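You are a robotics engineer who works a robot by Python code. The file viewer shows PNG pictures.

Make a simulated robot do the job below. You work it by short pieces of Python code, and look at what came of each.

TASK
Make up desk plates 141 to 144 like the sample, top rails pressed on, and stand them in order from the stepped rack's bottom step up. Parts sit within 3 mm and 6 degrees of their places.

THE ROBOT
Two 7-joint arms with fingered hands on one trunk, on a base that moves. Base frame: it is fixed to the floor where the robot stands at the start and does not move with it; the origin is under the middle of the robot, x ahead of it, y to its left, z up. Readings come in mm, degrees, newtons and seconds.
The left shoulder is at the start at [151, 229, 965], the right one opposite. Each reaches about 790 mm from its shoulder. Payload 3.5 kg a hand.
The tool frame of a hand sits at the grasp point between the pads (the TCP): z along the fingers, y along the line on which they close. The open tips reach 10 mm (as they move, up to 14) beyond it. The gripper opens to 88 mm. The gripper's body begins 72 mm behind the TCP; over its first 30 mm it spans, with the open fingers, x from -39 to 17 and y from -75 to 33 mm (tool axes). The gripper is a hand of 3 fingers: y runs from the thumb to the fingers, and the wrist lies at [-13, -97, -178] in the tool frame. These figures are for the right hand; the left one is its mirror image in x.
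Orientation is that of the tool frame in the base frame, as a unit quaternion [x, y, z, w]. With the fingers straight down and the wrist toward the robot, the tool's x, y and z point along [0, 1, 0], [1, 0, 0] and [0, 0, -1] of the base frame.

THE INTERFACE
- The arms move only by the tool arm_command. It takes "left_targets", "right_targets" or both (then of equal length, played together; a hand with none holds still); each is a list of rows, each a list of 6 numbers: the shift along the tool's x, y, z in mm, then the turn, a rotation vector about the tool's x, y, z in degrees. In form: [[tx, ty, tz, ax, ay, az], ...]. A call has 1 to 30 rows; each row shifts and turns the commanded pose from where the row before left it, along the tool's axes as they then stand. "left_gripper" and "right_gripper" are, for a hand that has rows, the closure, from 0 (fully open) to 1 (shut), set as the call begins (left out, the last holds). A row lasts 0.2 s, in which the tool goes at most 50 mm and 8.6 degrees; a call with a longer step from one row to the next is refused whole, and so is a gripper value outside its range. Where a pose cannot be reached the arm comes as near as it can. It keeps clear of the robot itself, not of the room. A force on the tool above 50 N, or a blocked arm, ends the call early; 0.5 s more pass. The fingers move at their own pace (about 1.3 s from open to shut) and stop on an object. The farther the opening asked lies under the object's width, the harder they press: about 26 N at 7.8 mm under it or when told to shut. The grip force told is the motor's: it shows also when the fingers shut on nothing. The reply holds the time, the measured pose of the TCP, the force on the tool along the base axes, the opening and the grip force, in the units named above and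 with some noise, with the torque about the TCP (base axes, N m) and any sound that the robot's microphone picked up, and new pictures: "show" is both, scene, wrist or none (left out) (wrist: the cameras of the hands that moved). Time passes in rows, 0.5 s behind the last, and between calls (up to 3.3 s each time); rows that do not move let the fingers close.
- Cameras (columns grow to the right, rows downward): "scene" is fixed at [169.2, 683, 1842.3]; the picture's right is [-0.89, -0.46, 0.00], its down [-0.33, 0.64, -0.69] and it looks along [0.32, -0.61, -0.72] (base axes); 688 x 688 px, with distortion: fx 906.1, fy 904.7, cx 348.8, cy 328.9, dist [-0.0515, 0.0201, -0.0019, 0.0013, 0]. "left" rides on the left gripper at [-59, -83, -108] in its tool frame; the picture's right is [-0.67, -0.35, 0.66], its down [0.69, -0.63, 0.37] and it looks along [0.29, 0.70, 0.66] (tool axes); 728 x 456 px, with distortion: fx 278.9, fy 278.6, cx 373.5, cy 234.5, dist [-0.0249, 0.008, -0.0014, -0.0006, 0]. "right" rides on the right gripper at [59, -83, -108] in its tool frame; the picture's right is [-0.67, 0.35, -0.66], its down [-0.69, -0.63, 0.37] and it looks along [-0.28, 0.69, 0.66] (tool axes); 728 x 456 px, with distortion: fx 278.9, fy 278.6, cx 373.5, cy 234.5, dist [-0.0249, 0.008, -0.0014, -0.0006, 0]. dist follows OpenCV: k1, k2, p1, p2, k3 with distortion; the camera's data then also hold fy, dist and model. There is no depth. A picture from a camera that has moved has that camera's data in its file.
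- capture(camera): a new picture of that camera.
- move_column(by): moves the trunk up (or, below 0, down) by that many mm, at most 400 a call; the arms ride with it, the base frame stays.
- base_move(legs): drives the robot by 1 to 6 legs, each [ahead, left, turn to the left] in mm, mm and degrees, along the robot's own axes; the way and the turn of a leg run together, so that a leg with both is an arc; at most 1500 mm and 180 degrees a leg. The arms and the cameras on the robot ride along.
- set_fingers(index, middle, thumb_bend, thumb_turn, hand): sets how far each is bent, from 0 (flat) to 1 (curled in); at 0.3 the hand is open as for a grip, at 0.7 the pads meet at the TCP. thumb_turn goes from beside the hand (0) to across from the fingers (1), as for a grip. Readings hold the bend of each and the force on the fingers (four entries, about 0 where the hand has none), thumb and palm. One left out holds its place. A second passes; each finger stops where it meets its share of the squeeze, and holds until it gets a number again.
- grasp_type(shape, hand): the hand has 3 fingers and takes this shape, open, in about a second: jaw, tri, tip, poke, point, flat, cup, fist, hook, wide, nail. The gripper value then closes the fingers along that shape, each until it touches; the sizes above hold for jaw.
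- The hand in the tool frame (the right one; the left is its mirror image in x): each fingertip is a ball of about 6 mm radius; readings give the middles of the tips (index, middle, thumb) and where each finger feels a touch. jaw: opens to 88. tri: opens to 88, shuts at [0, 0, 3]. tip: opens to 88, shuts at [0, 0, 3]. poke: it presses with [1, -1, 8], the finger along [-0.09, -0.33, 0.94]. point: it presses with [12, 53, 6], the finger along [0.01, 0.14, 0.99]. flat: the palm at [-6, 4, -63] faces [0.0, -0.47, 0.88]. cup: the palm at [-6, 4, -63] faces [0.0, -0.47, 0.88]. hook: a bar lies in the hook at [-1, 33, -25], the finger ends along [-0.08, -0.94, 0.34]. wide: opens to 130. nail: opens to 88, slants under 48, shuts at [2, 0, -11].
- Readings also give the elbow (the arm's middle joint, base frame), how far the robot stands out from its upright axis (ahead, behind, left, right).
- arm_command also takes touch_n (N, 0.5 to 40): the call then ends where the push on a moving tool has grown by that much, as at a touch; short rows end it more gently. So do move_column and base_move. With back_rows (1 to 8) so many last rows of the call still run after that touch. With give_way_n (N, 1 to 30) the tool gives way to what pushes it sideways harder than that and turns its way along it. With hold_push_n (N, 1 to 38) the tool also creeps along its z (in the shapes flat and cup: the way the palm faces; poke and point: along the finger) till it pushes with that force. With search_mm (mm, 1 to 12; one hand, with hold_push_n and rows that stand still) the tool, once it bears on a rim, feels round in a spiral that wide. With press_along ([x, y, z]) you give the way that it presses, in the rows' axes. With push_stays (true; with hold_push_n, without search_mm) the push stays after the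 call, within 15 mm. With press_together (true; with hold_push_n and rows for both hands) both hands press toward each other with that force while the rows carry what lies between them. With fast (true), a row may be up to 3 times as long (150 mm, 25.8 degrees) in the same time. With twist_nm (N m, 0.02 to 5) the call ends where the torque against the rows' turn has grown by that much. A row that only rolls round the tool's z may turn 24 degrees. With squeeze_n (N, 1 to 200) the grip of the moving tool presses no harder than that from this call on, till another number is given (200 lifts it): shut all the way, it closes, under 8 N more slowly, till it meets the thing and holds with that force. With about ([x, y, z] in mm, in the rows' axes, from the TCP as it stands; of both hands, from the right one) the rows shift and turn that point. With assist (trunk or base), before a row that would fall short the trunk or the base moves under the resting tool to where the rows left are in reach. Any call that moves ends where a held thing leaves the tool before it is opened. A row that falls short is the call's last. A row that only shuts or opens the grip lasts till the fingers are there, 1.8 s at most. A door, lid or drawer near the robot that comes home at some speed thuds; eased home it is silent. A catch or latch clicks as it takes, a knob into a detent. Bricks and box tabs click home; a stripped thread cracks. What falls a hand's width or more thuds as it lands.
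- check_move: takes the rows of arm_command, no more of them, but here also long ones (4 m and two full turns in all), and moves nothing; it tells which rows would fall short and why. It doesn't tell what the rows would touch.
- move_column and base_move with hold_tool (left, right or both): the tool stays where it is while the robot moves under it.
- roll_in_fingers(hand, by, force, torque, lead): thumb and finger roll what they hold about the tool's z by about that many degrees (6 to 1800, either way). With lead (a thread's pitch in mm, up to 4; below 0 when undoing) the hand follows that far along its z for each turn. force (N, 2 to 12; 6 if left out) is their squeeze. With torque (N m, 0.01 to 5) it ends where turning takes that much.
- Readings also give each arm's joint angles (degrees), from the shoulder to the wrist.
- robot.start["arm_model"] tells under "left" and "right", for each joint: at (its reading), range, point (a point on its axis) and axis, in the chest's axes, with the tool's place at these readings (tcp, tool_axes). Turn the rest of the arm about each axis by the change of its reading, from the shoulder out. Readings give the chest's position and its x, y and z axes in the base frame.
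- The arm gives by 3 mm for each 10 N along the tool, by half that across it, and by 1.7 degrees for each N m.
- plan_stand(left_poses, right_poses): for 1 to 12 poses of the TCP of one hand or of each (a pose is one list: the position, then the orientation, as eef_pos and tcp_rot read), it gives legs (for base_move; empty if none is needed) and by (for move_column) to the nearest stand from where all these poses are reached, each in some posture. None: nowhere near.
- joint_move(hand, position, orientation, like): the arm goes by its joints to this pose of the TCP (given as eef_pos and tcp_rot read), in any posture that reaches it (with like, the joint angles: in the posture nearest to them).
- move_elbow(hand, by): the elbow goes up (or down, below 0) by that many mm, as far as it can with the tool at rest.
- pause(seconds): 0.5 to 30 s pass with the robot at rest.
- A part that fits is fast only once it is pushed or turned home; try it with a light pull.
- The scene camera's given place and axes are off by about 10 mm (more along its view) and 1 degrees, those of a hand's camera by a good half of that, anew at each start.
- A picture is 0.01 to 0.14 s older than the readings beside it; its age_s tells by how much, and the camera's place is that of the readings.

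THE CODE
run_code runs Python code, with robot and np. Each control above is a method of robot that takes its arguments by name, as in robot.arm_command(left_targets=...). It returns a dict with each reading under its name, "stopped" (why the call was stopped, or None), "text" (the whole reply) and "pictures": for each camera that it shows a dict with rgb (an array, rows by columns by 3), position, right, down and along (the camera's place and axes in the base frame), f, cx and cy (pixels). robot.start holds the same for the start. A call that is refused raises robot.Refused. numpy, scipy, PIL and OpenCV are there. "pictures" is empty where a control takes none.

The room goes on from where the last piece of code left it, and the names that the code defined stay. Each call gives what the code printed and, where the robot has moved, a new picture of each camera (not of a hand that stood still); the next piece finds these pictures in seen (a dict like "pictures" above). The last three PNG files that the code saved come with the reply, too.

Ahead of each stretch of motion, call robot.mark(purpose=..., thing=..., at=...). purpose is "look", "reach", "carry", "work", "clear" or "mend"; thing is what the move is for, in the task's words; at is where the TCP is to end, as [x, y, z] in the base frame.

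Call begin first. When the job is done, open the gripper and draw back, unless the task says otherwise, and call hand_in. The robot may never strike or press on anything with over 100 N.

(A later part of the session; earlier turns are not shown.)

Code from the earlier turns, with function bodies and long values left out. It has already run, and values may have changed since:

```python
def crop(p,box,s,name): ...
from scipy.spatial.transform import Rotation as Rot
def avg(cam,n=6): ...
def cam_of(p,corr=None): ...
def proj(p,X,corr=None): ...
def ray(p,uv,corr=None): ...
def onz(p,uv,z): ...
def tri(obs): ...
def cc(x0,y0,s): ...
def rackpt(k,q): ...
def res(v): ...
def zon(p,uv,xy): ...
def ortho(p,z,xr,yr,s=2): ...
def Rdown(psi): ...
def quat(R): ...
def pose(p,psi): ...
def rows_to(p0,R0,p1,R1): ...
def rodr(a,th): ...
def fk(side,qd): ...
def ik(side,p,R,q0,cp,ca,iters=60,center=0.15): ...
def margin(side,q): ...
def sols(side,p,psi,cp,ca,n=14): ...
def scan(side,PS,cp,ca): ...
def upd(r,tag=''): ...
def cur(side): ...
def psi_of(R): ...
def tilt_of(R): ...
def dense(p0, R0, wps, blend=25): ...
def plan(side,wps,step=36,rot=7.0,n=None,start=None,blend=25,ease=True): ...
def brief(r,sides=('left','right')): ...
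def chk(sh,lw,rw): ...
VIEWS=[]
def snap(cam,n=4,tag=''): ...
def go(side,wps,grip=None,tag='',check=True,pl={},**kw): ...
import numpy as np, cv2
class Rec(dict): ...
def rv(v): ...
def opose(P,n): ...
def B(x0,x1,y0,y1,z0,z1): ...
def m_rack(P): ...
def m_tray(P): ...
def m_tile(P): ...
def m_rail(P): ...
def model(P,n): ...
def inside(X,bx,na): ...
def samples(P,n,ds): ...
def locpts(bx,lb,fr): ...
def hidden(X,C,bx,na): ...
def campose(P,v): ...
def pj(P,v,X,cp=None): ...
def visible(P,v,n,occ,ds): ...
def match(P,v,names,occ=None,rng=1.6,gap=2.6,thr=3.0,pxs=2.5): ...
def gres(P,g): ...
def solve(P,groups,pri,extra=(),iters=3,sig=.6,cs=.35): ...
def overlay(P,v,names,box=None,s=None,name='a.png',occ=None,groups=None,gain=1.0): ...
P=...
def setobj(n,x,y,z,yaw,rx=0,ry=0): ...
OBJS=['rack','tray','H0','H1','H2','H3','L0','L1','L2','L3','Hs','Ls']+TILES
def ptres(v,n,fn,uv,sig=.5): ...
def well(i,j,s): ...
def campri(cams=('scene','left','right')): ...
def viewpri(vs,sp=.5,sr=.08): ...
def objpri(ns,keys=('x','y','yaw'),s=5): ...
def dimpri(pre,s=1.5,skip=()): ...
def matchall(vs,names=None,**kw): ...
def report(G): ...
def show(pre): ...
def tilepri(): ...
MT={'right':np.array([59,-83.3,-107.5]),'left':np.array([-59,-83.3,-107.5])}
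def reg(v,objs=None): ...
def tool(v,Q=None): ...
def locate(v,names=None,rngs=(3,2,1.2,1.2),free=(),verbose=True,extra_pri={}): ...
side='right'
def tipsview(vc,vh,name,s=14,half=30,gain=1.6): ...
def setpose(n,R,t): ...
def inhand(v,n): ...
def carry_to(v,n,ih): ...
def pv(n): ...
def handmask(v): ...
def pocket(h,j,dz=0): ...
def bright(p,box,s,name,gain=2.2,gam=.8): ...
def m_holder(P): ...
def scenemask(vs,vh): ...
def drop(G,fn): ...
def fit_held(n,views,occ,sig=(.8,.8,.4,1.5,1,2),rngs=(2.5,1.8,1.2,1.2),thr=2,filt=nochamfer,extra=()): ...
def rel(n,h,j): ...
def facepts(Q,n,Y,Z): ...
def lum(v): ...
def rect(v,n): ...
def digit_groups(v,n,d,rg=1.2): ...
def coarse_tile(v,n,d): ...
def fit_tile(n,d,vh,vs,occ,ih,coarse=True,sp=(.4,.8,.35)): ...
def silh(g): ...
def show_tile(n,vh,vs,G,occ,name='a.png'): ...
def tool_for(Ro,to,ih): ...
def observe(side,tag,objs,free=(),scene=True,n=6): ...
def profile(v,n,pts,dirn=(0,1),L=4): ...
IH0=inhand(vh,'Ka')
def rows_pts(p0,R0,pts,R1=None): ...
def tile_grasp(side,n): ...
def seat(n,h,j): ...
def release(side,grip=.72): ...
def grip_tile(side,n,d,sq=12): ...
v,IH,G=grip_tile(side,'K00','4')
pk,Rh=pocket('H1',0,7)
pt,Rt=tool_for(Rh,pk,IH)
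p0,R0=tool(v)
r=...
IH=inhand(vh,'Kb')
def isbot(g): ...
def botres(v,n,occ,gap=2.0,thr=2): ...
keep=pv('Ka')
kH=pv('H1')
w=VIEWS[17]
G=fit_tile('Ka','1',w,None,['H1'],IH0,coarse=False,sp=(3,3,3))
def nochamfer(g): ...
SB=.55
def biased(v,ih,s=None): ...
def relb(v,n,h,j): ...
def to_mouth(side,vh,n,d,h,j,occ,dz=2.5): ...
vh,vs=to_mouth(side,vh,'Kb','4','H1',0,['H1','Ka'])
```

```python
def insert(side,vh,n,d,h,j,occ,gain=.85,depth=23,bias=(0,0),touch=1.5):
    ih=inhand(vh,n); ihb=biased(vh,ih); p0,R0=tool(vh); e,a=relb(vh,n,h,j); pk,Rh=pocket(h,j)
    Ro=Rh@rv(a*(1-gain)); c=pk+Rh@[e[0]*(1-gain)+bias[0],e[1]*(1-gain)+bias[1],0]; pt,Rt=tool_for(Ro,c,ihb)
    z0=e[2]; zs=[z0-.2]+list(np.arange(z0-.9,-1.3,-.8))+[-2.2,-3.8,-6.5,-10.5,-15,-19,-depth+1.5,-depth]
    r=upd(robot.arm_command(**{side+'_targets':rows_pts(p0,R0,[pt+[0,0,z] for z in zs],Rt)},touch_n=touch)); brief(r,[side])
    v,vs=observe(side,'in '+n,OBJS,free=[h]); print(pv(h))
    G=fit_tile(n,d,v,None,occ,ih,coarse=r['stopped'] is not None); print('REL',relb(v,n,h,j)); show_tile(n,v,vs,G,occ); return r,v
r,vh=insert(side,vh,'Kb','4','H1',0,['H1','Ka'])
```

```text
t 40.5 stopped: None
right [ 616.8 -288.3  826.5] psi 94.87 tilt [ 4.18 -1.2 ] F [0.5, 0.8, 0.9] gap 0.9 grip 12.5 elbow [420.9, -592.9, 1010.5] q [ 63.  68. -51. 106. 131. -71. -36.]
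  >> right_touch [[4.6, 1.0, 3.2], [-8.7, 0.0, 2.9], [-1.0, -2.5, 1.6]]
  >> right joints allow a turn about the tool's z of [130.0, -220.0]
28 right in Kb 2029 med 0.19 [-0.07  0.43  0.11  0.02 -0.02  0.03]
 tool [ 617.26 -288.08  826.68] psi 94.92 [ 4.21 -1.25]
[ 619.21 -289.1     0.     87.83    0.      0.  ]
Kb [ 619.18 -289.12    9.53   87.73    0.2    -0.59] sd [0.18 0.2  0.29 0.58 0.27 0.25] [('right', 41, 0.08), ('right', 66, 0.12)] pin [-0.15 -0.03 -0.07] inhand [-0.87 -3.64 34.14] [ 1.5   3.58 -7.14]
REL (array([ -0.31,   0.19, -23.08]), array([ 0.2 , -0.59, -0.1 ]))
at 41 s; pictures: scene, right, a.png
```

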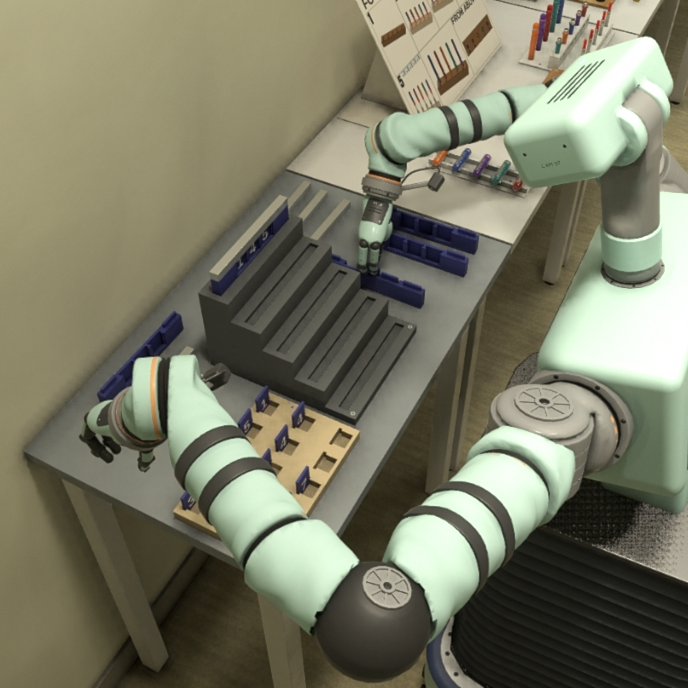

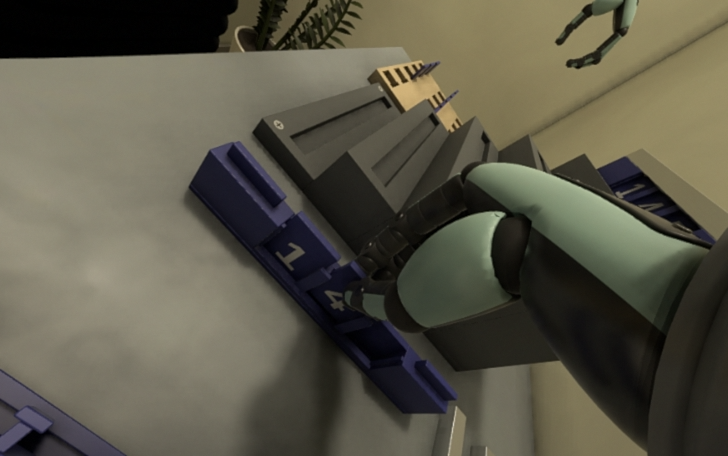

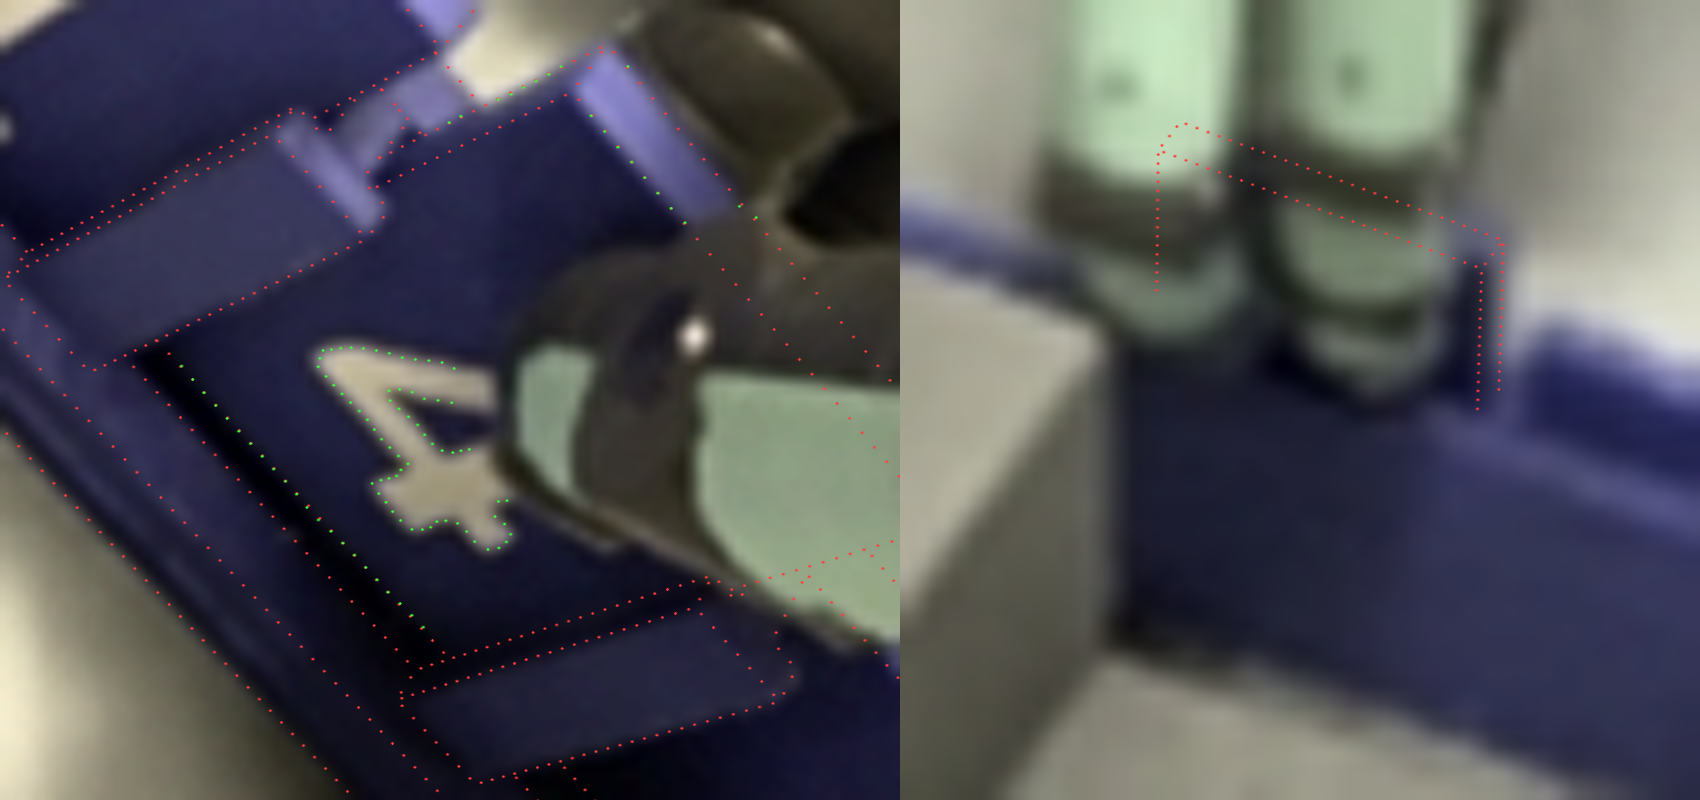

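```python
def hand_spheres(side,gap):
    h=gap/2+6; S_=[]
    for x in(5,-9):
        S_+=[(x,h,3,6),(x,h+5,-9,7.5),(x,h*.8+12,-22,8.5),(x,h*.5+21,-42,9),(x,24,-66,10)]
    S_+=[(0,-h-1,2,6.5),(0,-h-7,-9,8.5),(0,-h*.8-16,-24,10),(0,-h*.5-25,-45,15),(0,-33,-66,17)]
    S_+=[(x,y,z,0) for x in(-39,-11,17) for y in(-75,-20,33) for z in(-72,-102)]
    S_+=[(59,-83,-108,24),(55,-95,-130,26),(-13,-97,-178,55),(-13,-55,-135,48)]
    S_=np.array(S_,float)
    if side=='left': S_[:,0]*=-1
    return S_
def boxpts(n,ih):
    bx,na=model(P,n); lo=bx[:na,:3].min(0); hi=bx[:na,3:].max(0)
    return np.array([ih[0]@[x,y,z]+ih[1] for x in(lo[0],hi[0]) for y in np.linspace(lo[1],hi[1],13) for z in(lo[2],hi[2])])
def clearance(side,rows,start,gap,skip=(),held=None,objs=None):
    Sp=hand_spheres(side,gap); nh=len(Sp)
    if held is not None: Sp=np.vstack([Sp,np.c_[held,np.zeros(len(held))]])
    p,R=start; Xs=[]
    for row in rows:
        for f in(.34,.67,1): Xs.append(Sp[:,:3]@(R@rv(np.array(row[3:])*f)).T+p+R@np.array(row[:3])*f)
        p,R=p+R@np.array(row[:3]),R@rv(row[3:])
    Xs=np.array(Xs); out=[]
    for n in (objs or OBJS):
        if n in skip: continue
        Ro,to=opose(P,n); bx,na=model(P,n); Lc=(Xs-to)@Ro
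        d=np.linalg.norm(np.maximum(np.maximum(bx[:na,:3]-Lc[...,None,:],Lc[...,None,:]-bx[:na,3:]),0),axis=-1).min(-1)-Sp[:,3]
        for nm,dd in(('hand',d[:,:nh]),('held',d[:,nh:])):
            if dd.size:
                i,j=np.unravel_index(dd.argmin(),dd.shape); out.append((round(float(dd.min()),1),n,nm,int(i//3),int(j)))
    d=(927+.035*Xs[...,1]-Xs[...,0])-Sp[:,3]; out.append((round(float(d.min()),1),'wall','',0,0))
    print('clear',[o for o in sorted(out) if o[0]<14][:8])
    return sorted(out)
r=release(side,.70); seat('Kb','H1',0); OBJS.append('Kb')
v=snap(side,4,'released'); reg(v,OBJS); G=locate(v,free=['H1']); print(pv('H1'))
seat('Kb','H1',0); G=fit_tile('Kb','4',v,None,['H1','Ka'],inhand(v,'Kb'),coarse=False,sp=(.5,.3,3)); print(rel('Kb','H1',0))
g,Rg=tile_grasp(side,'K20'); p0,R0=tool(v)
wp=[(p0+[0,0,50],R0,22),((565,-150,895),rv([0,0,45])@Rg,60),((590,12,890),Rg,35),(g+[0,3,55],Rg,25),(g,Rg)]
clearance(side,plan(side,wp,start=(p0,R0),step=32),(p0,R0),28);
```

```text
t 42.1 stopped: None
right [ 617.  -288.2  826.4] psi 94.87 tilt [ 4.18 -1.2 ] F [-0.3, 0.0, -0.2] gap 24.9 grip 0.1 elbow [420.9, -592.9, 1010.5] q [ 63.  68. -51. 106. 131. -71. -36.]
  >> left_mean force [-0.08, -0.2, 0.0]
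  >> right_mean force [0.21, 0.17, -0.13]
  >> right joints allow a turn about the tool's z of [130.0, -220.0]
30 right released 2026 med 0.18 [-0.12  0.39  0.15  0.02 -0.02  0.04]
 tool [ 617.3  -288.08  826.71] psi 94.94 [ 4.2  -1.25]
[ 619.21 -289.11    0.     87.83    0.      0.  ]
Kb [ 619.19 -289.28    4.17   87.84   -0.05    0.2 ] sd [0.23 0.24 0.36 0.65 0.43 0.25] [('right', 42, 0.1), ('right', 64, 0.14)] pin [ 0.05 -0.05 -0.08] inhand [-0.67 -4.18 39.5 ] [ 1.32  4.37 -7.03]
(array([ -0.16,   0.01, -28.86]), array([-0.05,  0.2 ,  0.01]))
clear [(6.1, 'rack', 'hand', 19, 19), (11.1, 'K20', 'hand', 19, 10), (11.3, 'Kb', 'hand', 0, 10), (13.0, 'tray', 'hand', 19, 10), (13.3, 'H1', 'hand', 0, 0)]
at 42 s; pictures: scene, right
```

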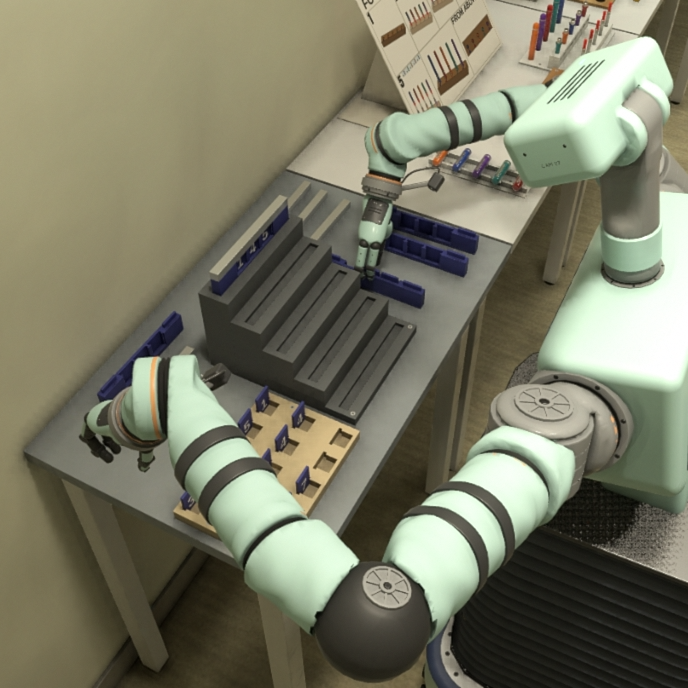

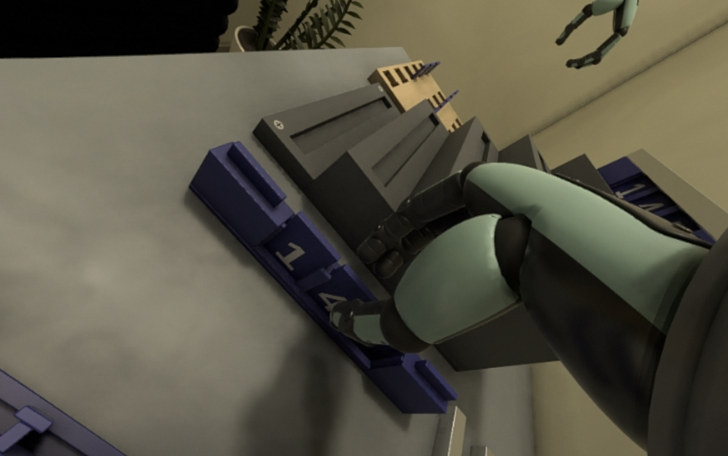

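```python
robot.mark(purpose='reach',thing='second digit tile 1 for desk plate 141',at=[float(a) for a in g])
r=go(side,wp,grip=.68,pl=dict(start=(p0,R0),step=32))
v=snap(side,4,'at K20'); reg(v,OBJS); G=locate(v); print('err',tool(v)[0]-g)
```

```text
t 46.4 stopped: None
right [650.8  15.3 820.5] psi 4.50 tilt [-0.28 -5.21] F [-0.5, -0.2, -0.1] gap 27.4 grip 0.0 elbow [532.1, -288.4, 1030.8] q [  98.   12.  -80.   87.   72. -104.  127.]
  >> right joints allow a turn about the tool's z of [40.0, -140.0]
31 right at K20 1630 med 0.20 [ 0.58  0.05  0.36 -0.07 -0.07  0.02]
 tool [651.63  15.04 820.71] psi 4.51 [-0.34 -5.34]
err [ 2.16 -0.19 -2.9 ]
at 46 s; pictures: scene, right
```

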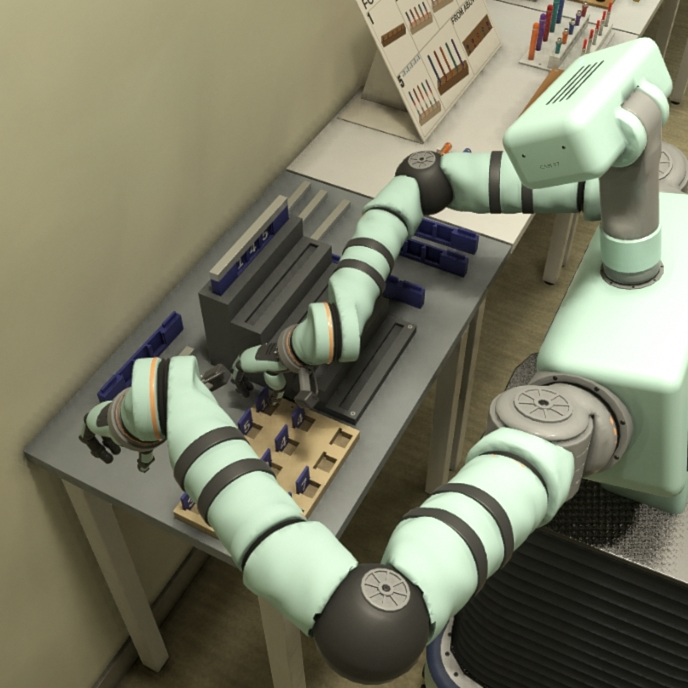

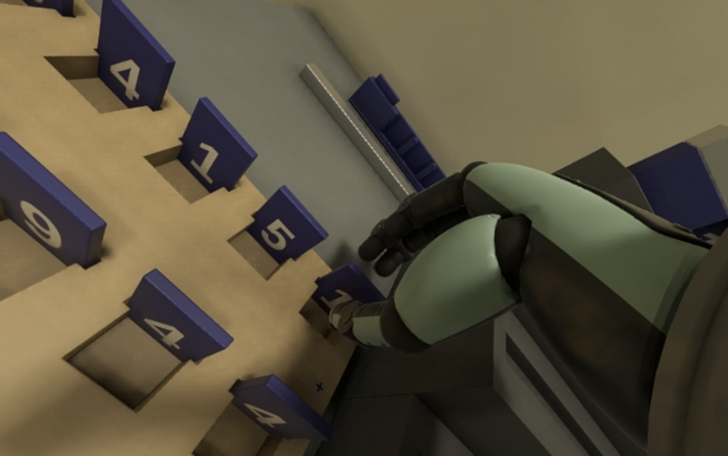

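```python
r=go(side,[(g-[0,0,.3],Rg)],pl=dict(start=tool(v),n=1))
v,IH,G=grip_tile(side,'K20','1')
P.update({'Kc.'+k:P['K20.'+k] for k in['x','y','z','yaw','rx','ry']})
pk,Rh=pocket('H1',-1,9); pt,Rt=tool_for(Rh,pk,IH); p0,R0=tool(v)
wp=[(p0+[0,0,22],R0,4),(p0+[-5,3,72],R0,30),((585,10,912),R0,35),((570,-160,920),rv([0,0,45])@R0,60),((620,-290,915),Rt,35),(pt+[0,0,45],Rt,20),(pt,Rt)]
c=clearance(side,plan(side,wp,start=(p0,R0),step=32),(p0,R0),4,held=boxpts('Kc',IH),skip=['tray'])
assert c[0][0]>3
robot.mark(purpose='carry',thing='digit tile 1 into the third pocket of desk plate 141',at=[float(a) for a in pt-[0,0,32]])
r=go(side,wp,pl=dict(start=(p0,R0),step=32))
vh,vs=observe(side,'hover H1 c',OBJS,free=['H1']); print(pv('H1')); print('arm err',Rh.T@(tool(vh)[0]-pt))
G=fit_tile('Kc','1',vh,None,['H1','Kb'],IH); print(relb(vh,'Kc','H1',-1)); show_tile('Kc',vh,vs,G,['H1','Kb'])
```

```text
t 47.1 stopped: None
right [647.2  16.4 822.6] psi 4.50 tilt [-0.28 -5.21] F [0.2, 0.4, 0.2] gap 27.4 grip 0.0 elbow [533.2, -292.0, 1028.4] q [  98.   12.  -80.   88.   73. -105.  128.]
  >> right joints allow a turn about the tool's z of [40.0, -140.0]
t 48.8 stopped: None
right [647.3  16.4 822.5] psi 4.50 tilt [-0.28 -5.21] F [0.0, -0.6, -0.5] gap 0.2 grip 11.3 elbow [533.2, -292.0, 1028.4] q [  98.   12.  -80.   88.   73. -105.  128.]
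  >> left_mean force [0.01, -0.1, -0.05]
  >> right_mean force [0.0, 0.11, 0.16]
  >> right_touch [[4.9, 2.6, 2.7], [-8.4, 1.2, 2.7], [-0.3, -2.3, 2.4]]
  >> right joints allow a turn about the tool's z of [40.0, -140.0]
[[5.0, 5.6, 2.8], [-8.8, 4.6, 4.6], [0.2, -5.9, 2.6]] [5.2, 3.6, 0.1, 0.0, 8.6, 0.0]
32 right grip K20 1752 med 0.20 [ 1.   -0.21  0.98 -0.   -0.06  0.  ]
 tool [648.66  15.55 822.95] psi 4.51 [-0.31 -5.31]
K20 [648.87  14.38   5.01  -1.52   0.36  -0.75] sd [0.13 0.12 0.18 0.38 0.22 0.22] [('right', 65, 0.09), ('right', 68, 0.15)] pin [0.06 0.13 0.01] inhand [-0.73 -3.1  34.94] [ 0.77  4.53 -6.01]
clear [(4.6, 'Kb', 'held', 20, 24), (6.4, 'rack', 'hand', 0, 19), (9.0, 'H1', 'held', 20, 26)]
t 53.5 stopped: None
right [ 651.  -289.6  860.5] psi 93.94 tilt [ 4.61 -0.64] F [-0.3, -0.2, -0.9] gap 0.2 grip 12.3 elbow [438.2, -576.0, 1001.4] q [ 65.  63. -43.  98. 134. -84. -30.]
  >> right_touch [[5.4, 0.7, 3.2], [-9.1, 1.4, 3.5], [-0.2, -1.6, 2.7]]
  >> right joints allow a turn about the tool's z of [140.0, -50.0]
33 right hover H1 c 1559 med 0.18 [ 0.12 -0.04  0.87 -0.01  0.   -0.02]
 tool [ 650.55 -289.97  861.84] psi 93.92 [ 4.56 -0.62]
[ 619.21 -289.15    0.     87.83    0.      0.  ]
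arm err [0.12 1.24 1.86]
coarse ncc 0.96 pitch 1 roll 1
Kc [ 651.46 -290.7    44.05   86.18    0.68    0.45] sd [0.12 0.17 0.25 0.3  0.16 0.18] [('right', 102, 0.11), ('right', 70, 0.24)] pin [ 0.06 -0.22 -0.17] inhand [-0.29 -3.53 34.75] [ 1.34  4.96 -7.72]
(array([-0.62,  1.85, 11.44]), array([ 0.69,  0.44, -1.65]))
at 53 s; pictures: scene, right, a.png
```

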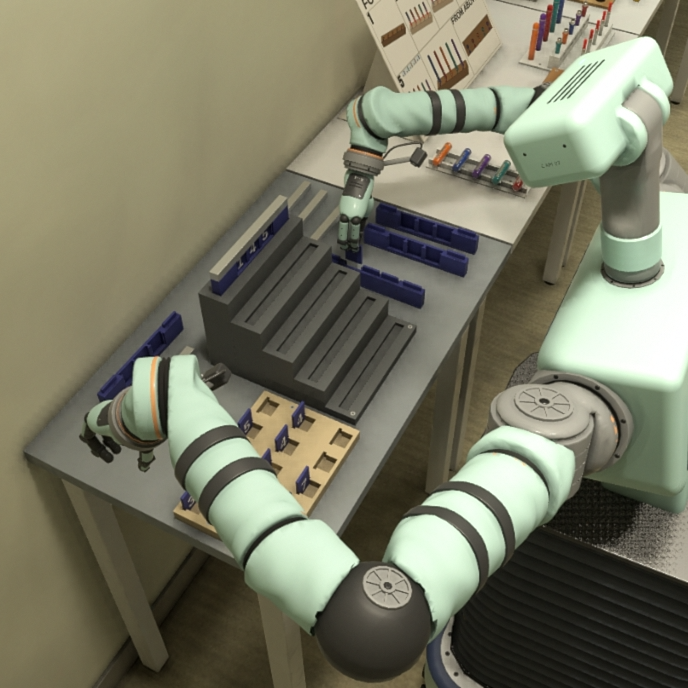

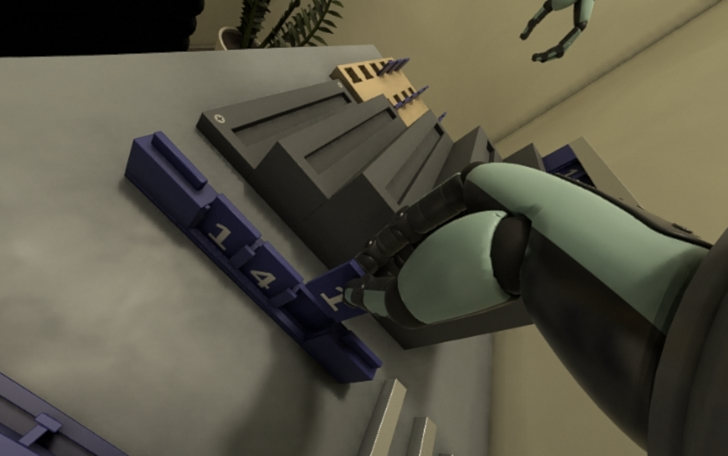

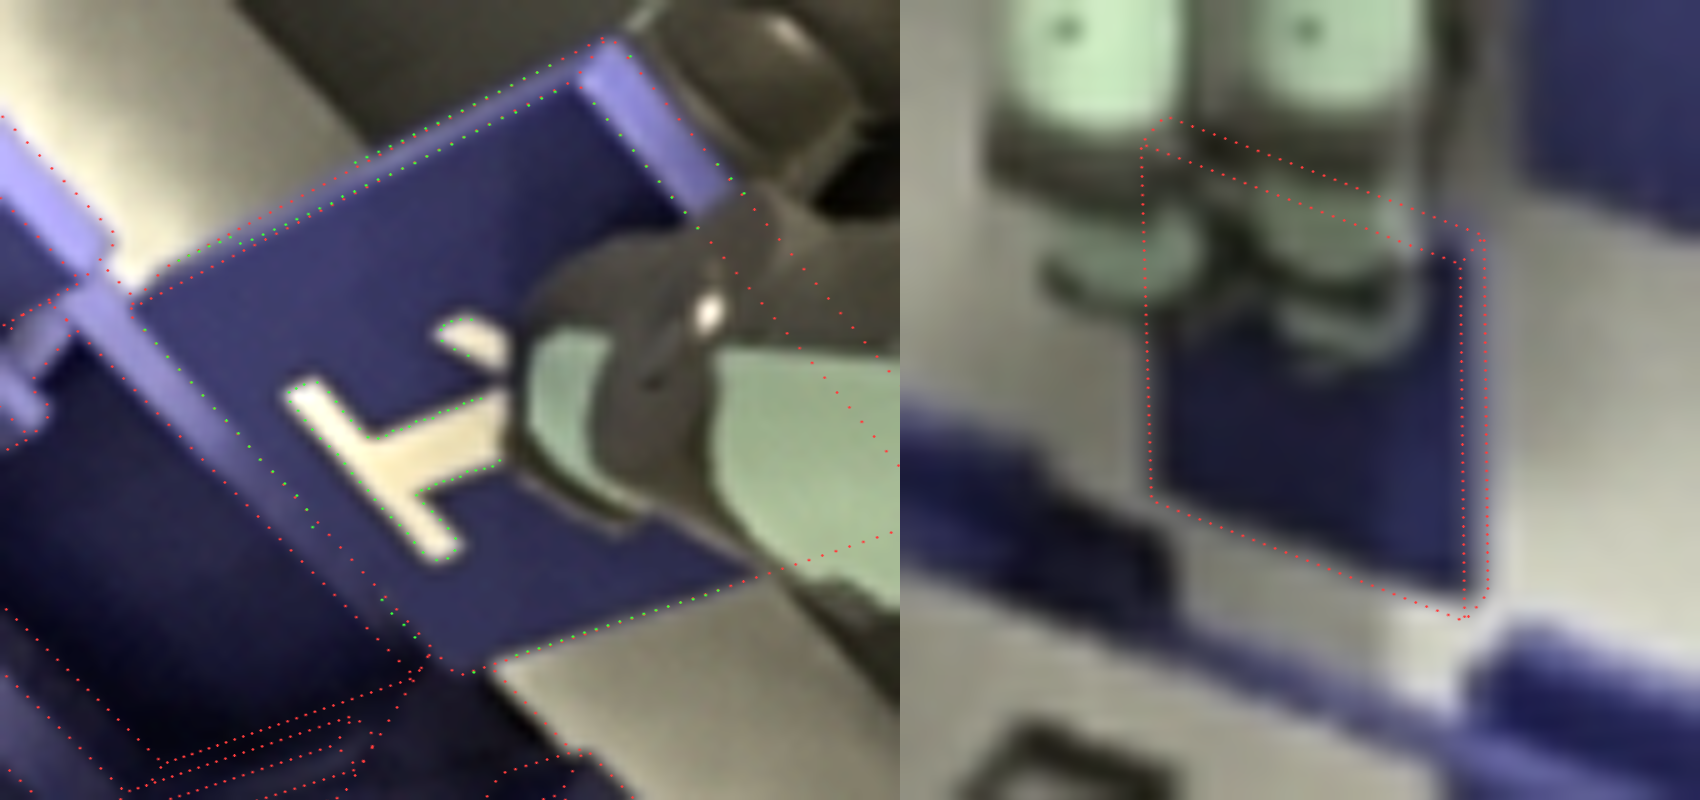

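```python
vh,vs=to_mouth(side,vh,'Kc','1','H1',-1,['H1','Kb'])
e,a=relb(vh,'Kc','H1',-1)
if abs(e[0])<.9 and abs(e[1])<1.1 and abs(a[2])<1.8 and e[2]>1.2:
    r,vh=insert(side,vh,'Kc','1','H1',-1,['H1','Kb'])
```

```text
t 54.4 stopped: None
right [ 650.9 -290.5  853.1] psi 95.46 tilt [ 4.99 -1.14] F [-0.4, 0.0, -0.2] gap 0.2 grip 12.2 elbow [437.6, -573.5, 997.5] q [ 64.  62. -43.  97. 134. -84. -32.]
  >> right_touch [[4.7, 1.6, 2.8], [-8.6, 0.6, 3.0], [0.0, -2.7, 3.5]]
  >> right joints allow a turn about the tool's z of [140.0, -60.0]
35 right mouth Kc 1572 med 0.18 [ 0.64  0.53 -0.07 -0.   -0.   -0.05]
 tool [ 652.22 -289.9   853.05] psi 95.39 [ 4.93 -1.15]
[ 619.29 -289.16    0.     87.84    0.      0.  ] arm err [-0.19 -0.26  0.16]
coarse ncc 0.97 pitch 0 roll 0
Kc [ 653.52 -290.61   35.4    87.64   -0.      0.25] sd [0.12 0.18 0.25 0.34 0.17 0.19] [('right', 97, 0.13), ('right', 70, 0.19)] pin [ 0.05 -0.1  -0.14] inhand [-0.25 -3.74 34.6 ] [ 1.3   5.15 -7.67]
REL (array([-0.46, -0.13,  2.79]), array([-0.  ,  0.25, -0.2 ]))
t 56.0 stopped: stopped in row 6 (right hand): the force on the tool changed by as much as was asked; the commanded pose now lies on the row's line, as far along as the tool got
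right [ 653.  -290.5  850.6] psi 95.94 tilt [ 5.13 -1.57] F [0.1, -1.2, -0.3] gap 0.2 grip 11.8 elbow [436.9, -575.3, 992.4] q [ 64.  62. -42.  97. 134. -84. -33.]
  >> right_touch [[5.0, 1.9, 3.4], [-9.0, 0.2, 3.1], [0.2, -1.9, 3.0]]
  >> right joints allow a turn about the tool's z of [140.0, -60.0]
  >> stopped in row 6 (right hand) the force on the tool changed by as much as was asked; the commanded pose now lies on the row's line, as far along as the tool got
37 right in Kc 1579 med 0.19 [-0.59  0.96 -0.38  0.04  0.04 -0.01]
 tool [ 652.66 -289.32  850.44] psi 95.92 [ 5.14 -1.47]
[ 619.69 -289.05    0.     87.88    0.      0.  ]
coarse ncc 0.98 pitch 0 roll 0
Kc [ 654.15 -290.21   32.87   88.     -0.33    0.47] sd [0.12 0.18 0.25 0.36 0.17 0.2 ] [('right', 95, 0.15), ('right', 70, 0.16)] pin [ 0.02 -0.05 -0.07] inhand [-0.19 -4.03 34.51] [ 1.34  5.58 -7.81]
REL (array([-0.18, -0.35,  0.25]), array([-0.33,  0.47,  0.12]))
at 56 s; pictures: scene, right, a.png
```

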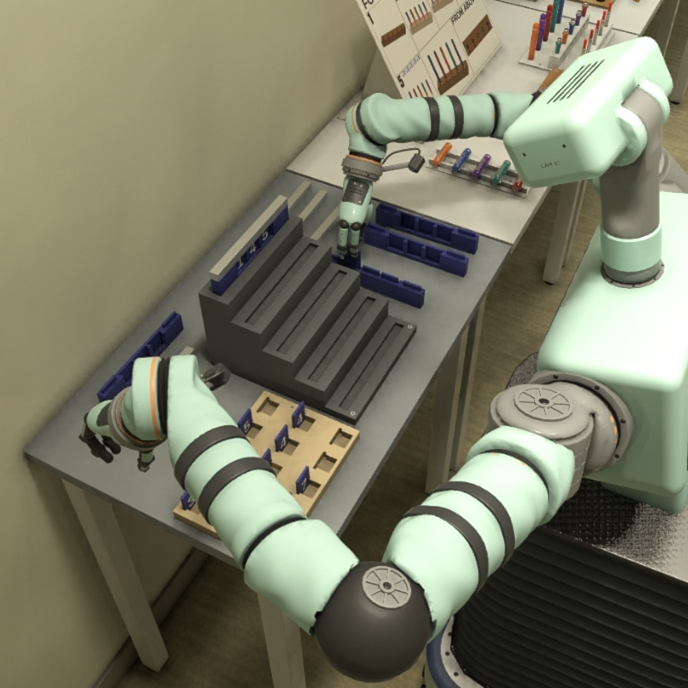

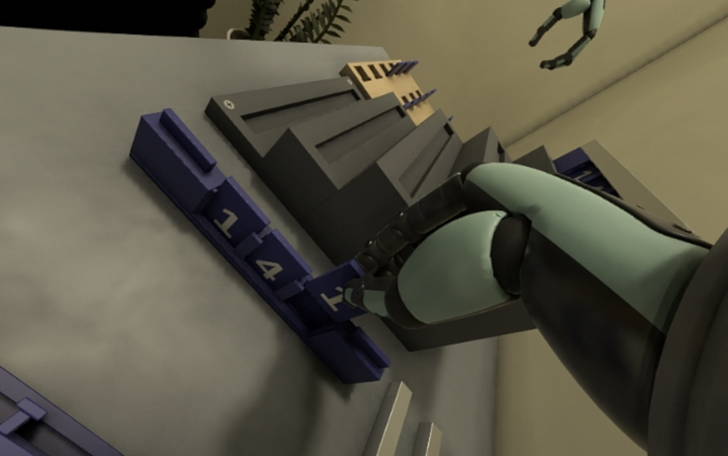

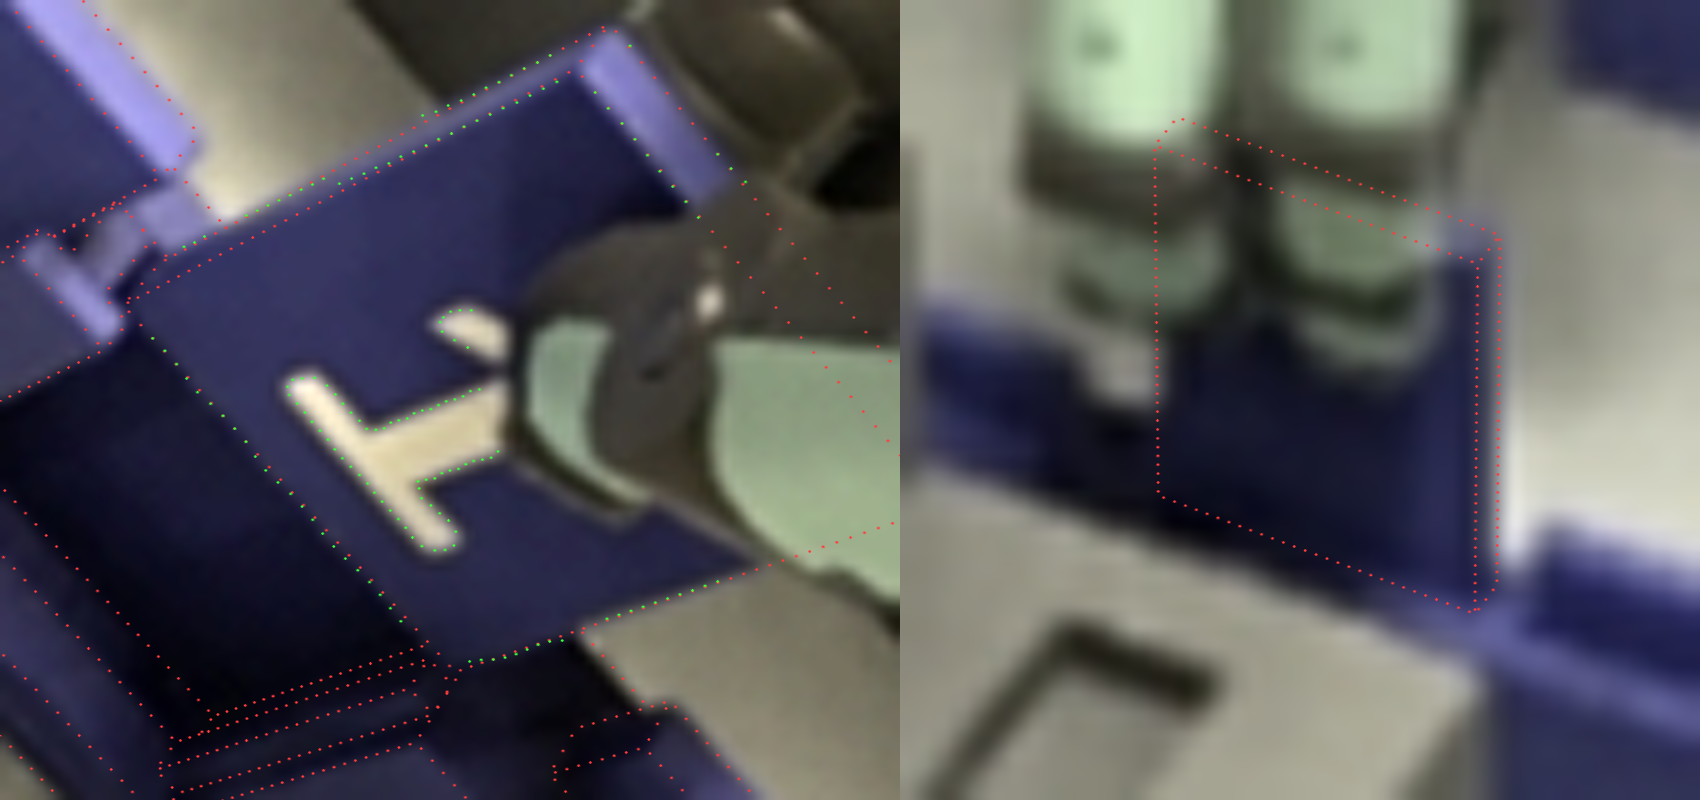

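```python
def insert(side,vh,n,d,h,j,occ,gain=.85,depth=23,bias=(0,0),touch=1.5,lift=False):
    ih=inhand(vh,n); ihb=biased(vh,ih); p0,R0=tool(vh); e,a=relb(vh,n,h,j); pk,Rh=pocket(h,j)
    ga=np.where(np.abs(a)<[.9,1.2,.5],0,gain); Ro=Rh@rv(a*(1-ga)); c=pk+Rh@[e[0]*(1-gain)+bias[0],e[1]*(1-gain)+bias[1],0]; pt,Rt=tool_for(Ro,c,ihb)
    z0=e[2]; pts=[]
    if lift: pts=[p0+[0,0,1.2]]; z0=z0+1.6
    zs=[z0-.2]+list(np.arange(z0-.9,-1.3,-.8))+[-2.2,-3.8,-6.5,-10.5,-15,-19,-depth+1.5,-depth]
    r=upd(robot.arm_command(**{side+'_targets':rows_pts(p0,R0,pts+[pt+[0,0,z] for z in zs],Rt)},touch_n=touch)); brief(r,[side])
    v,vs=observe(side,'in '+n,OBJS,free=[h]); print(pv(h))
    G=fit_tile(n,d,v,None,occ,ih,coarse=r['stopped'] is not None); print('REL',relb(v,n,h,j)); show_tile(n,v,vs,G,occ); return r,v
robot.mark(purpose='carry',thing='digit tile 1 into the third pocket of desk plate 141',at=[652.5,-289.5,827.5])
r,vh=insert(side,vh,'Kc','1','H1',-1,['H1','Kb'],bias=(0,.3),lift=True,depth=22.5)
```

```text
t 59.0 stopped: None
right [ 651.8 -289.3  827.3] psi 95.94 tilt [ 5.13 -1.57] F [-0.9, 0.2, 0.1] gap 0.2 grip 12.0 elbow [433.3, -571.8, 983.3] q [ 61.  61. -43.  96. 131. -82. -36.]
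  >> right_touch [[5.0, 2.4, 3.0], [-8.1, -0.5, 2.4], [0.3, -2.0, 3.0]]
  >> right joints allow a turn about the tool's z of [140.0, -70.0]
39 right in Kc 2388 med 0.21 [-0.77 -0.27  0.51  0.03  0.04 -0.05]
 tool [ 651.4  -289.32  827.77] psi 95.86 [ 5.13 -1.49]
[ 619.11 -288.96    0.     87.85    0.      0.  ]
Kc [ 653.16 -290.03   10.24   86.89   -0.49   -0.19] sd [0.17 0.21 0.29 0.76 0.28 0.32] [('right', 34, 0.17), ('right', 69, 0.13)] pin [-0.15 -0.21 -0.05] inhand [-0.48 -3.88 34.49] [ 1.11  4.94 -8.85]
REL (array([ -0.09,   0.07, -22.38]), array([-0.49, -0.19, -0.96]))
at 59 s; pictures: scene, right, a.png
```

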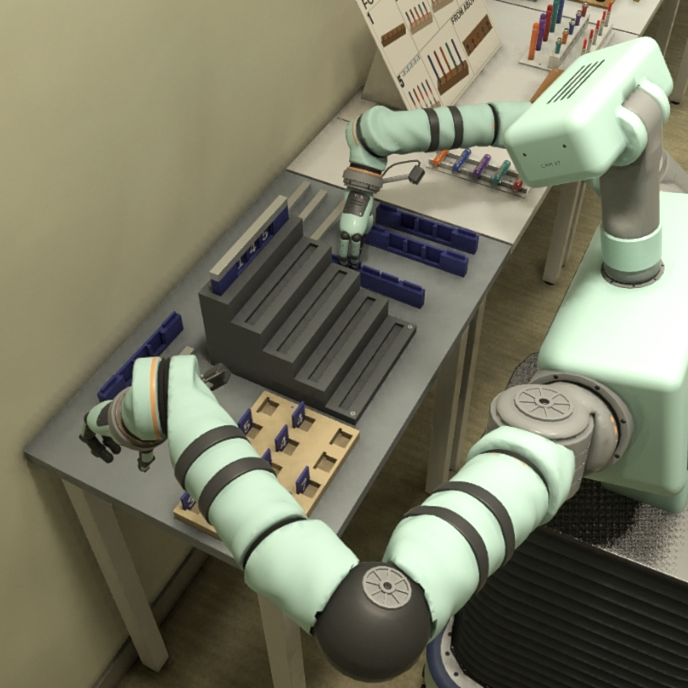

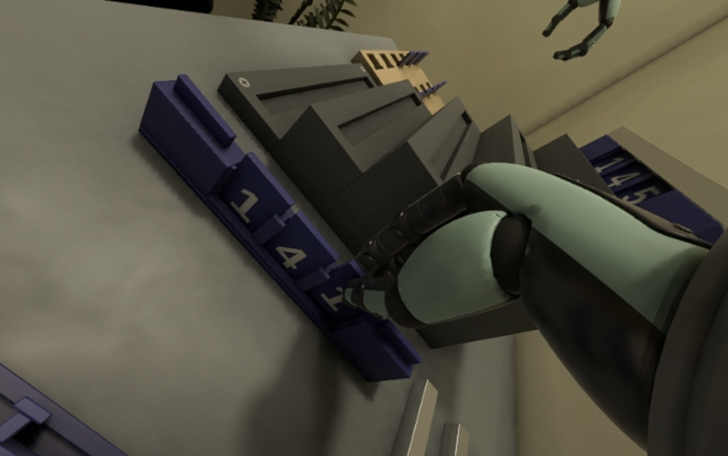

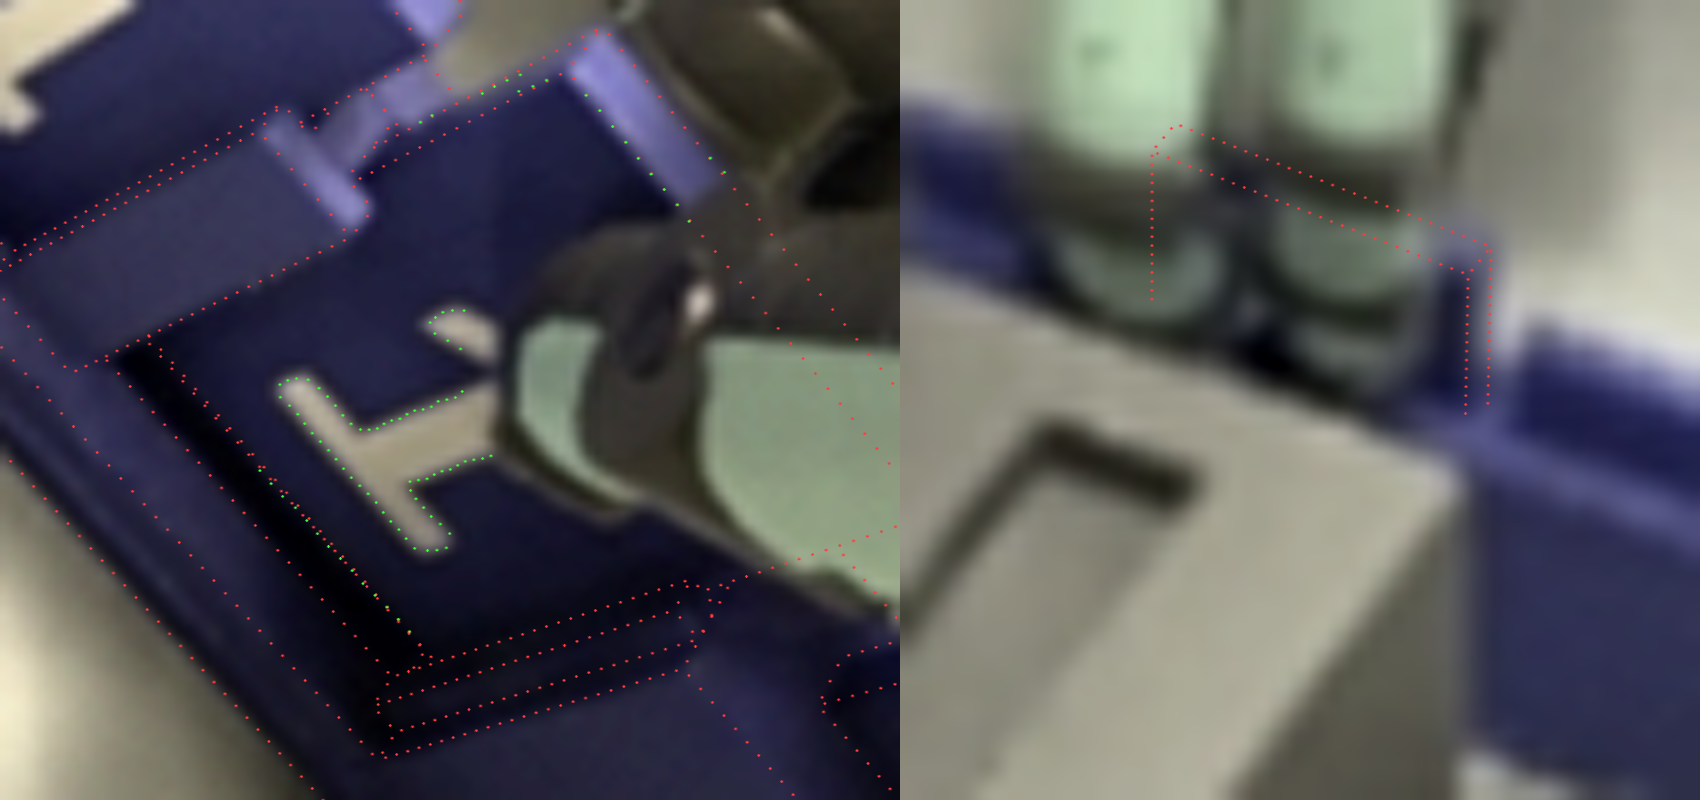

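```python
r=release(side,.70); seat('Kc','H1',-1); OBJS.append('Kc')
v=snap(side,4,'released'); reg(v,OBJS); G=locate(v,free=['H1']); print(pv('H1'))
seat('Kc','H1',-1); G=fit_tile('Kc','1',v,None,['H1','Kb'],inhand(v,'Kc'),coarse=False,sp=(.5,.3,3)); print(rel('Kc','H1',-1))
RHQ={'right':(Rdown(0).T@rv([0,2.5,-3.]),np.array([-1.,-.6,3.0]))}
def rail_grasp(side,n,hz=8.):
    R,t=opose(P,n); Rt=R@RHQ[side][0].T; return t+[0,0,hz]-Rt@RHQ[side][1],Rt
g,Rg=rail_grasp(side,'L3'); p0,R0=tool(v); print(g)
wp=[(p0+[0,-3,45],R0,20),((745,-350,880),rv([0,0,45])@Rg,60),(g+[0,0,55],Rg,20),(g+[0,0,22],Rg)]
c=clearance(side,plan(side,wp,start=(p0,R0),step=32),(p0,R0),26); assert c[0][0]>5
robot.mark(purpose='reach',thing='top rail for desk plate 141',at=[float(a) for a in g])
r=go(side,wp,grip=.70,pl=dict(start=(p0,R0),step=32))
v=snap(side,5,'pre L3'); reg(v,OBJS); G=locate(v); print('err',tool(v)[0]-g-[0,0,22])
overlay(P,v,['L1','L2','L3'],box=(180,120,520,456),s=4,groups=G,gain=1.3);
```

```text
t 61.0 stopped: None
right [ 651.8 -289.3  827.5] psi 95.94 tilt [ 5.13 -1.57] F [0.6, -0.4, 0.7] gap 26.0 grip 0.0 elbow [433.3, -571.8, 983.3] q [ 61.  61. -43.  96. 131. -82. -36.]
  >> left_mean force [0.28, 0.14, -0.06]
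  >> right_mean force [0.18, -0.02, 0.02]
  >> right joints allow a turn about the tool's z of [140.0, -70.0]
41 right released 2384 med 0.21 [-0.77 -0.26  0.51  0.02  0.03 -0.04]
 tool [ 651.38 -289.31  827.97] psi 95.88 [ 5.12 -1.5 ]
[ 619.1  -288.94    0.     87.85    0.      0.  ]
Kc [ 653.09 -290.35    4.02   87.87   -0.12    0.11] sd [0.21 0.23 0.35 0.56 0.4  0.22] [('right', 47, 0.11), ('right', 95, 0.12)] pin [ 0.03 -0.07  0.08] inhand [-0.15 -4.74 40.85] [ 1.56  5.18 -7.91]
(array([ -0.11,  -0.05, -29.02]), array([-0.12,  0.11,  0.02]))
[ 838.37 -381.35  793.9 ]
clear [(10.8, 'Kc', 'hand', 0, 10), (13.3, 'H1', 'hand', 0, 0)]
t 65.0 stopped: None
right [ 838.7 -382.9  814.7] psi 2.76 tilt [-0.19 -2.03] F [-0.3, 0.1, 0.5] gap 26.1 grip 0.0 elbow [476.8, -534.0, 1008.8] q [ 74.  55. -56.  75.  73. -65.  56.]
  >> right joints allow a turn about the tool's z of [90.0, -60.0]
42 right pre L3 333 med 0.08 [ 0.18  1.25  0.25 -0.14  0.   -0.14]
 tool [ 839.31 -382.76  814.59] psi 2.56 [-0.3  -2.01]
err [ 0.94 -1.42 -1.32]
at 65 s; pictures: scene, right, a.png
```

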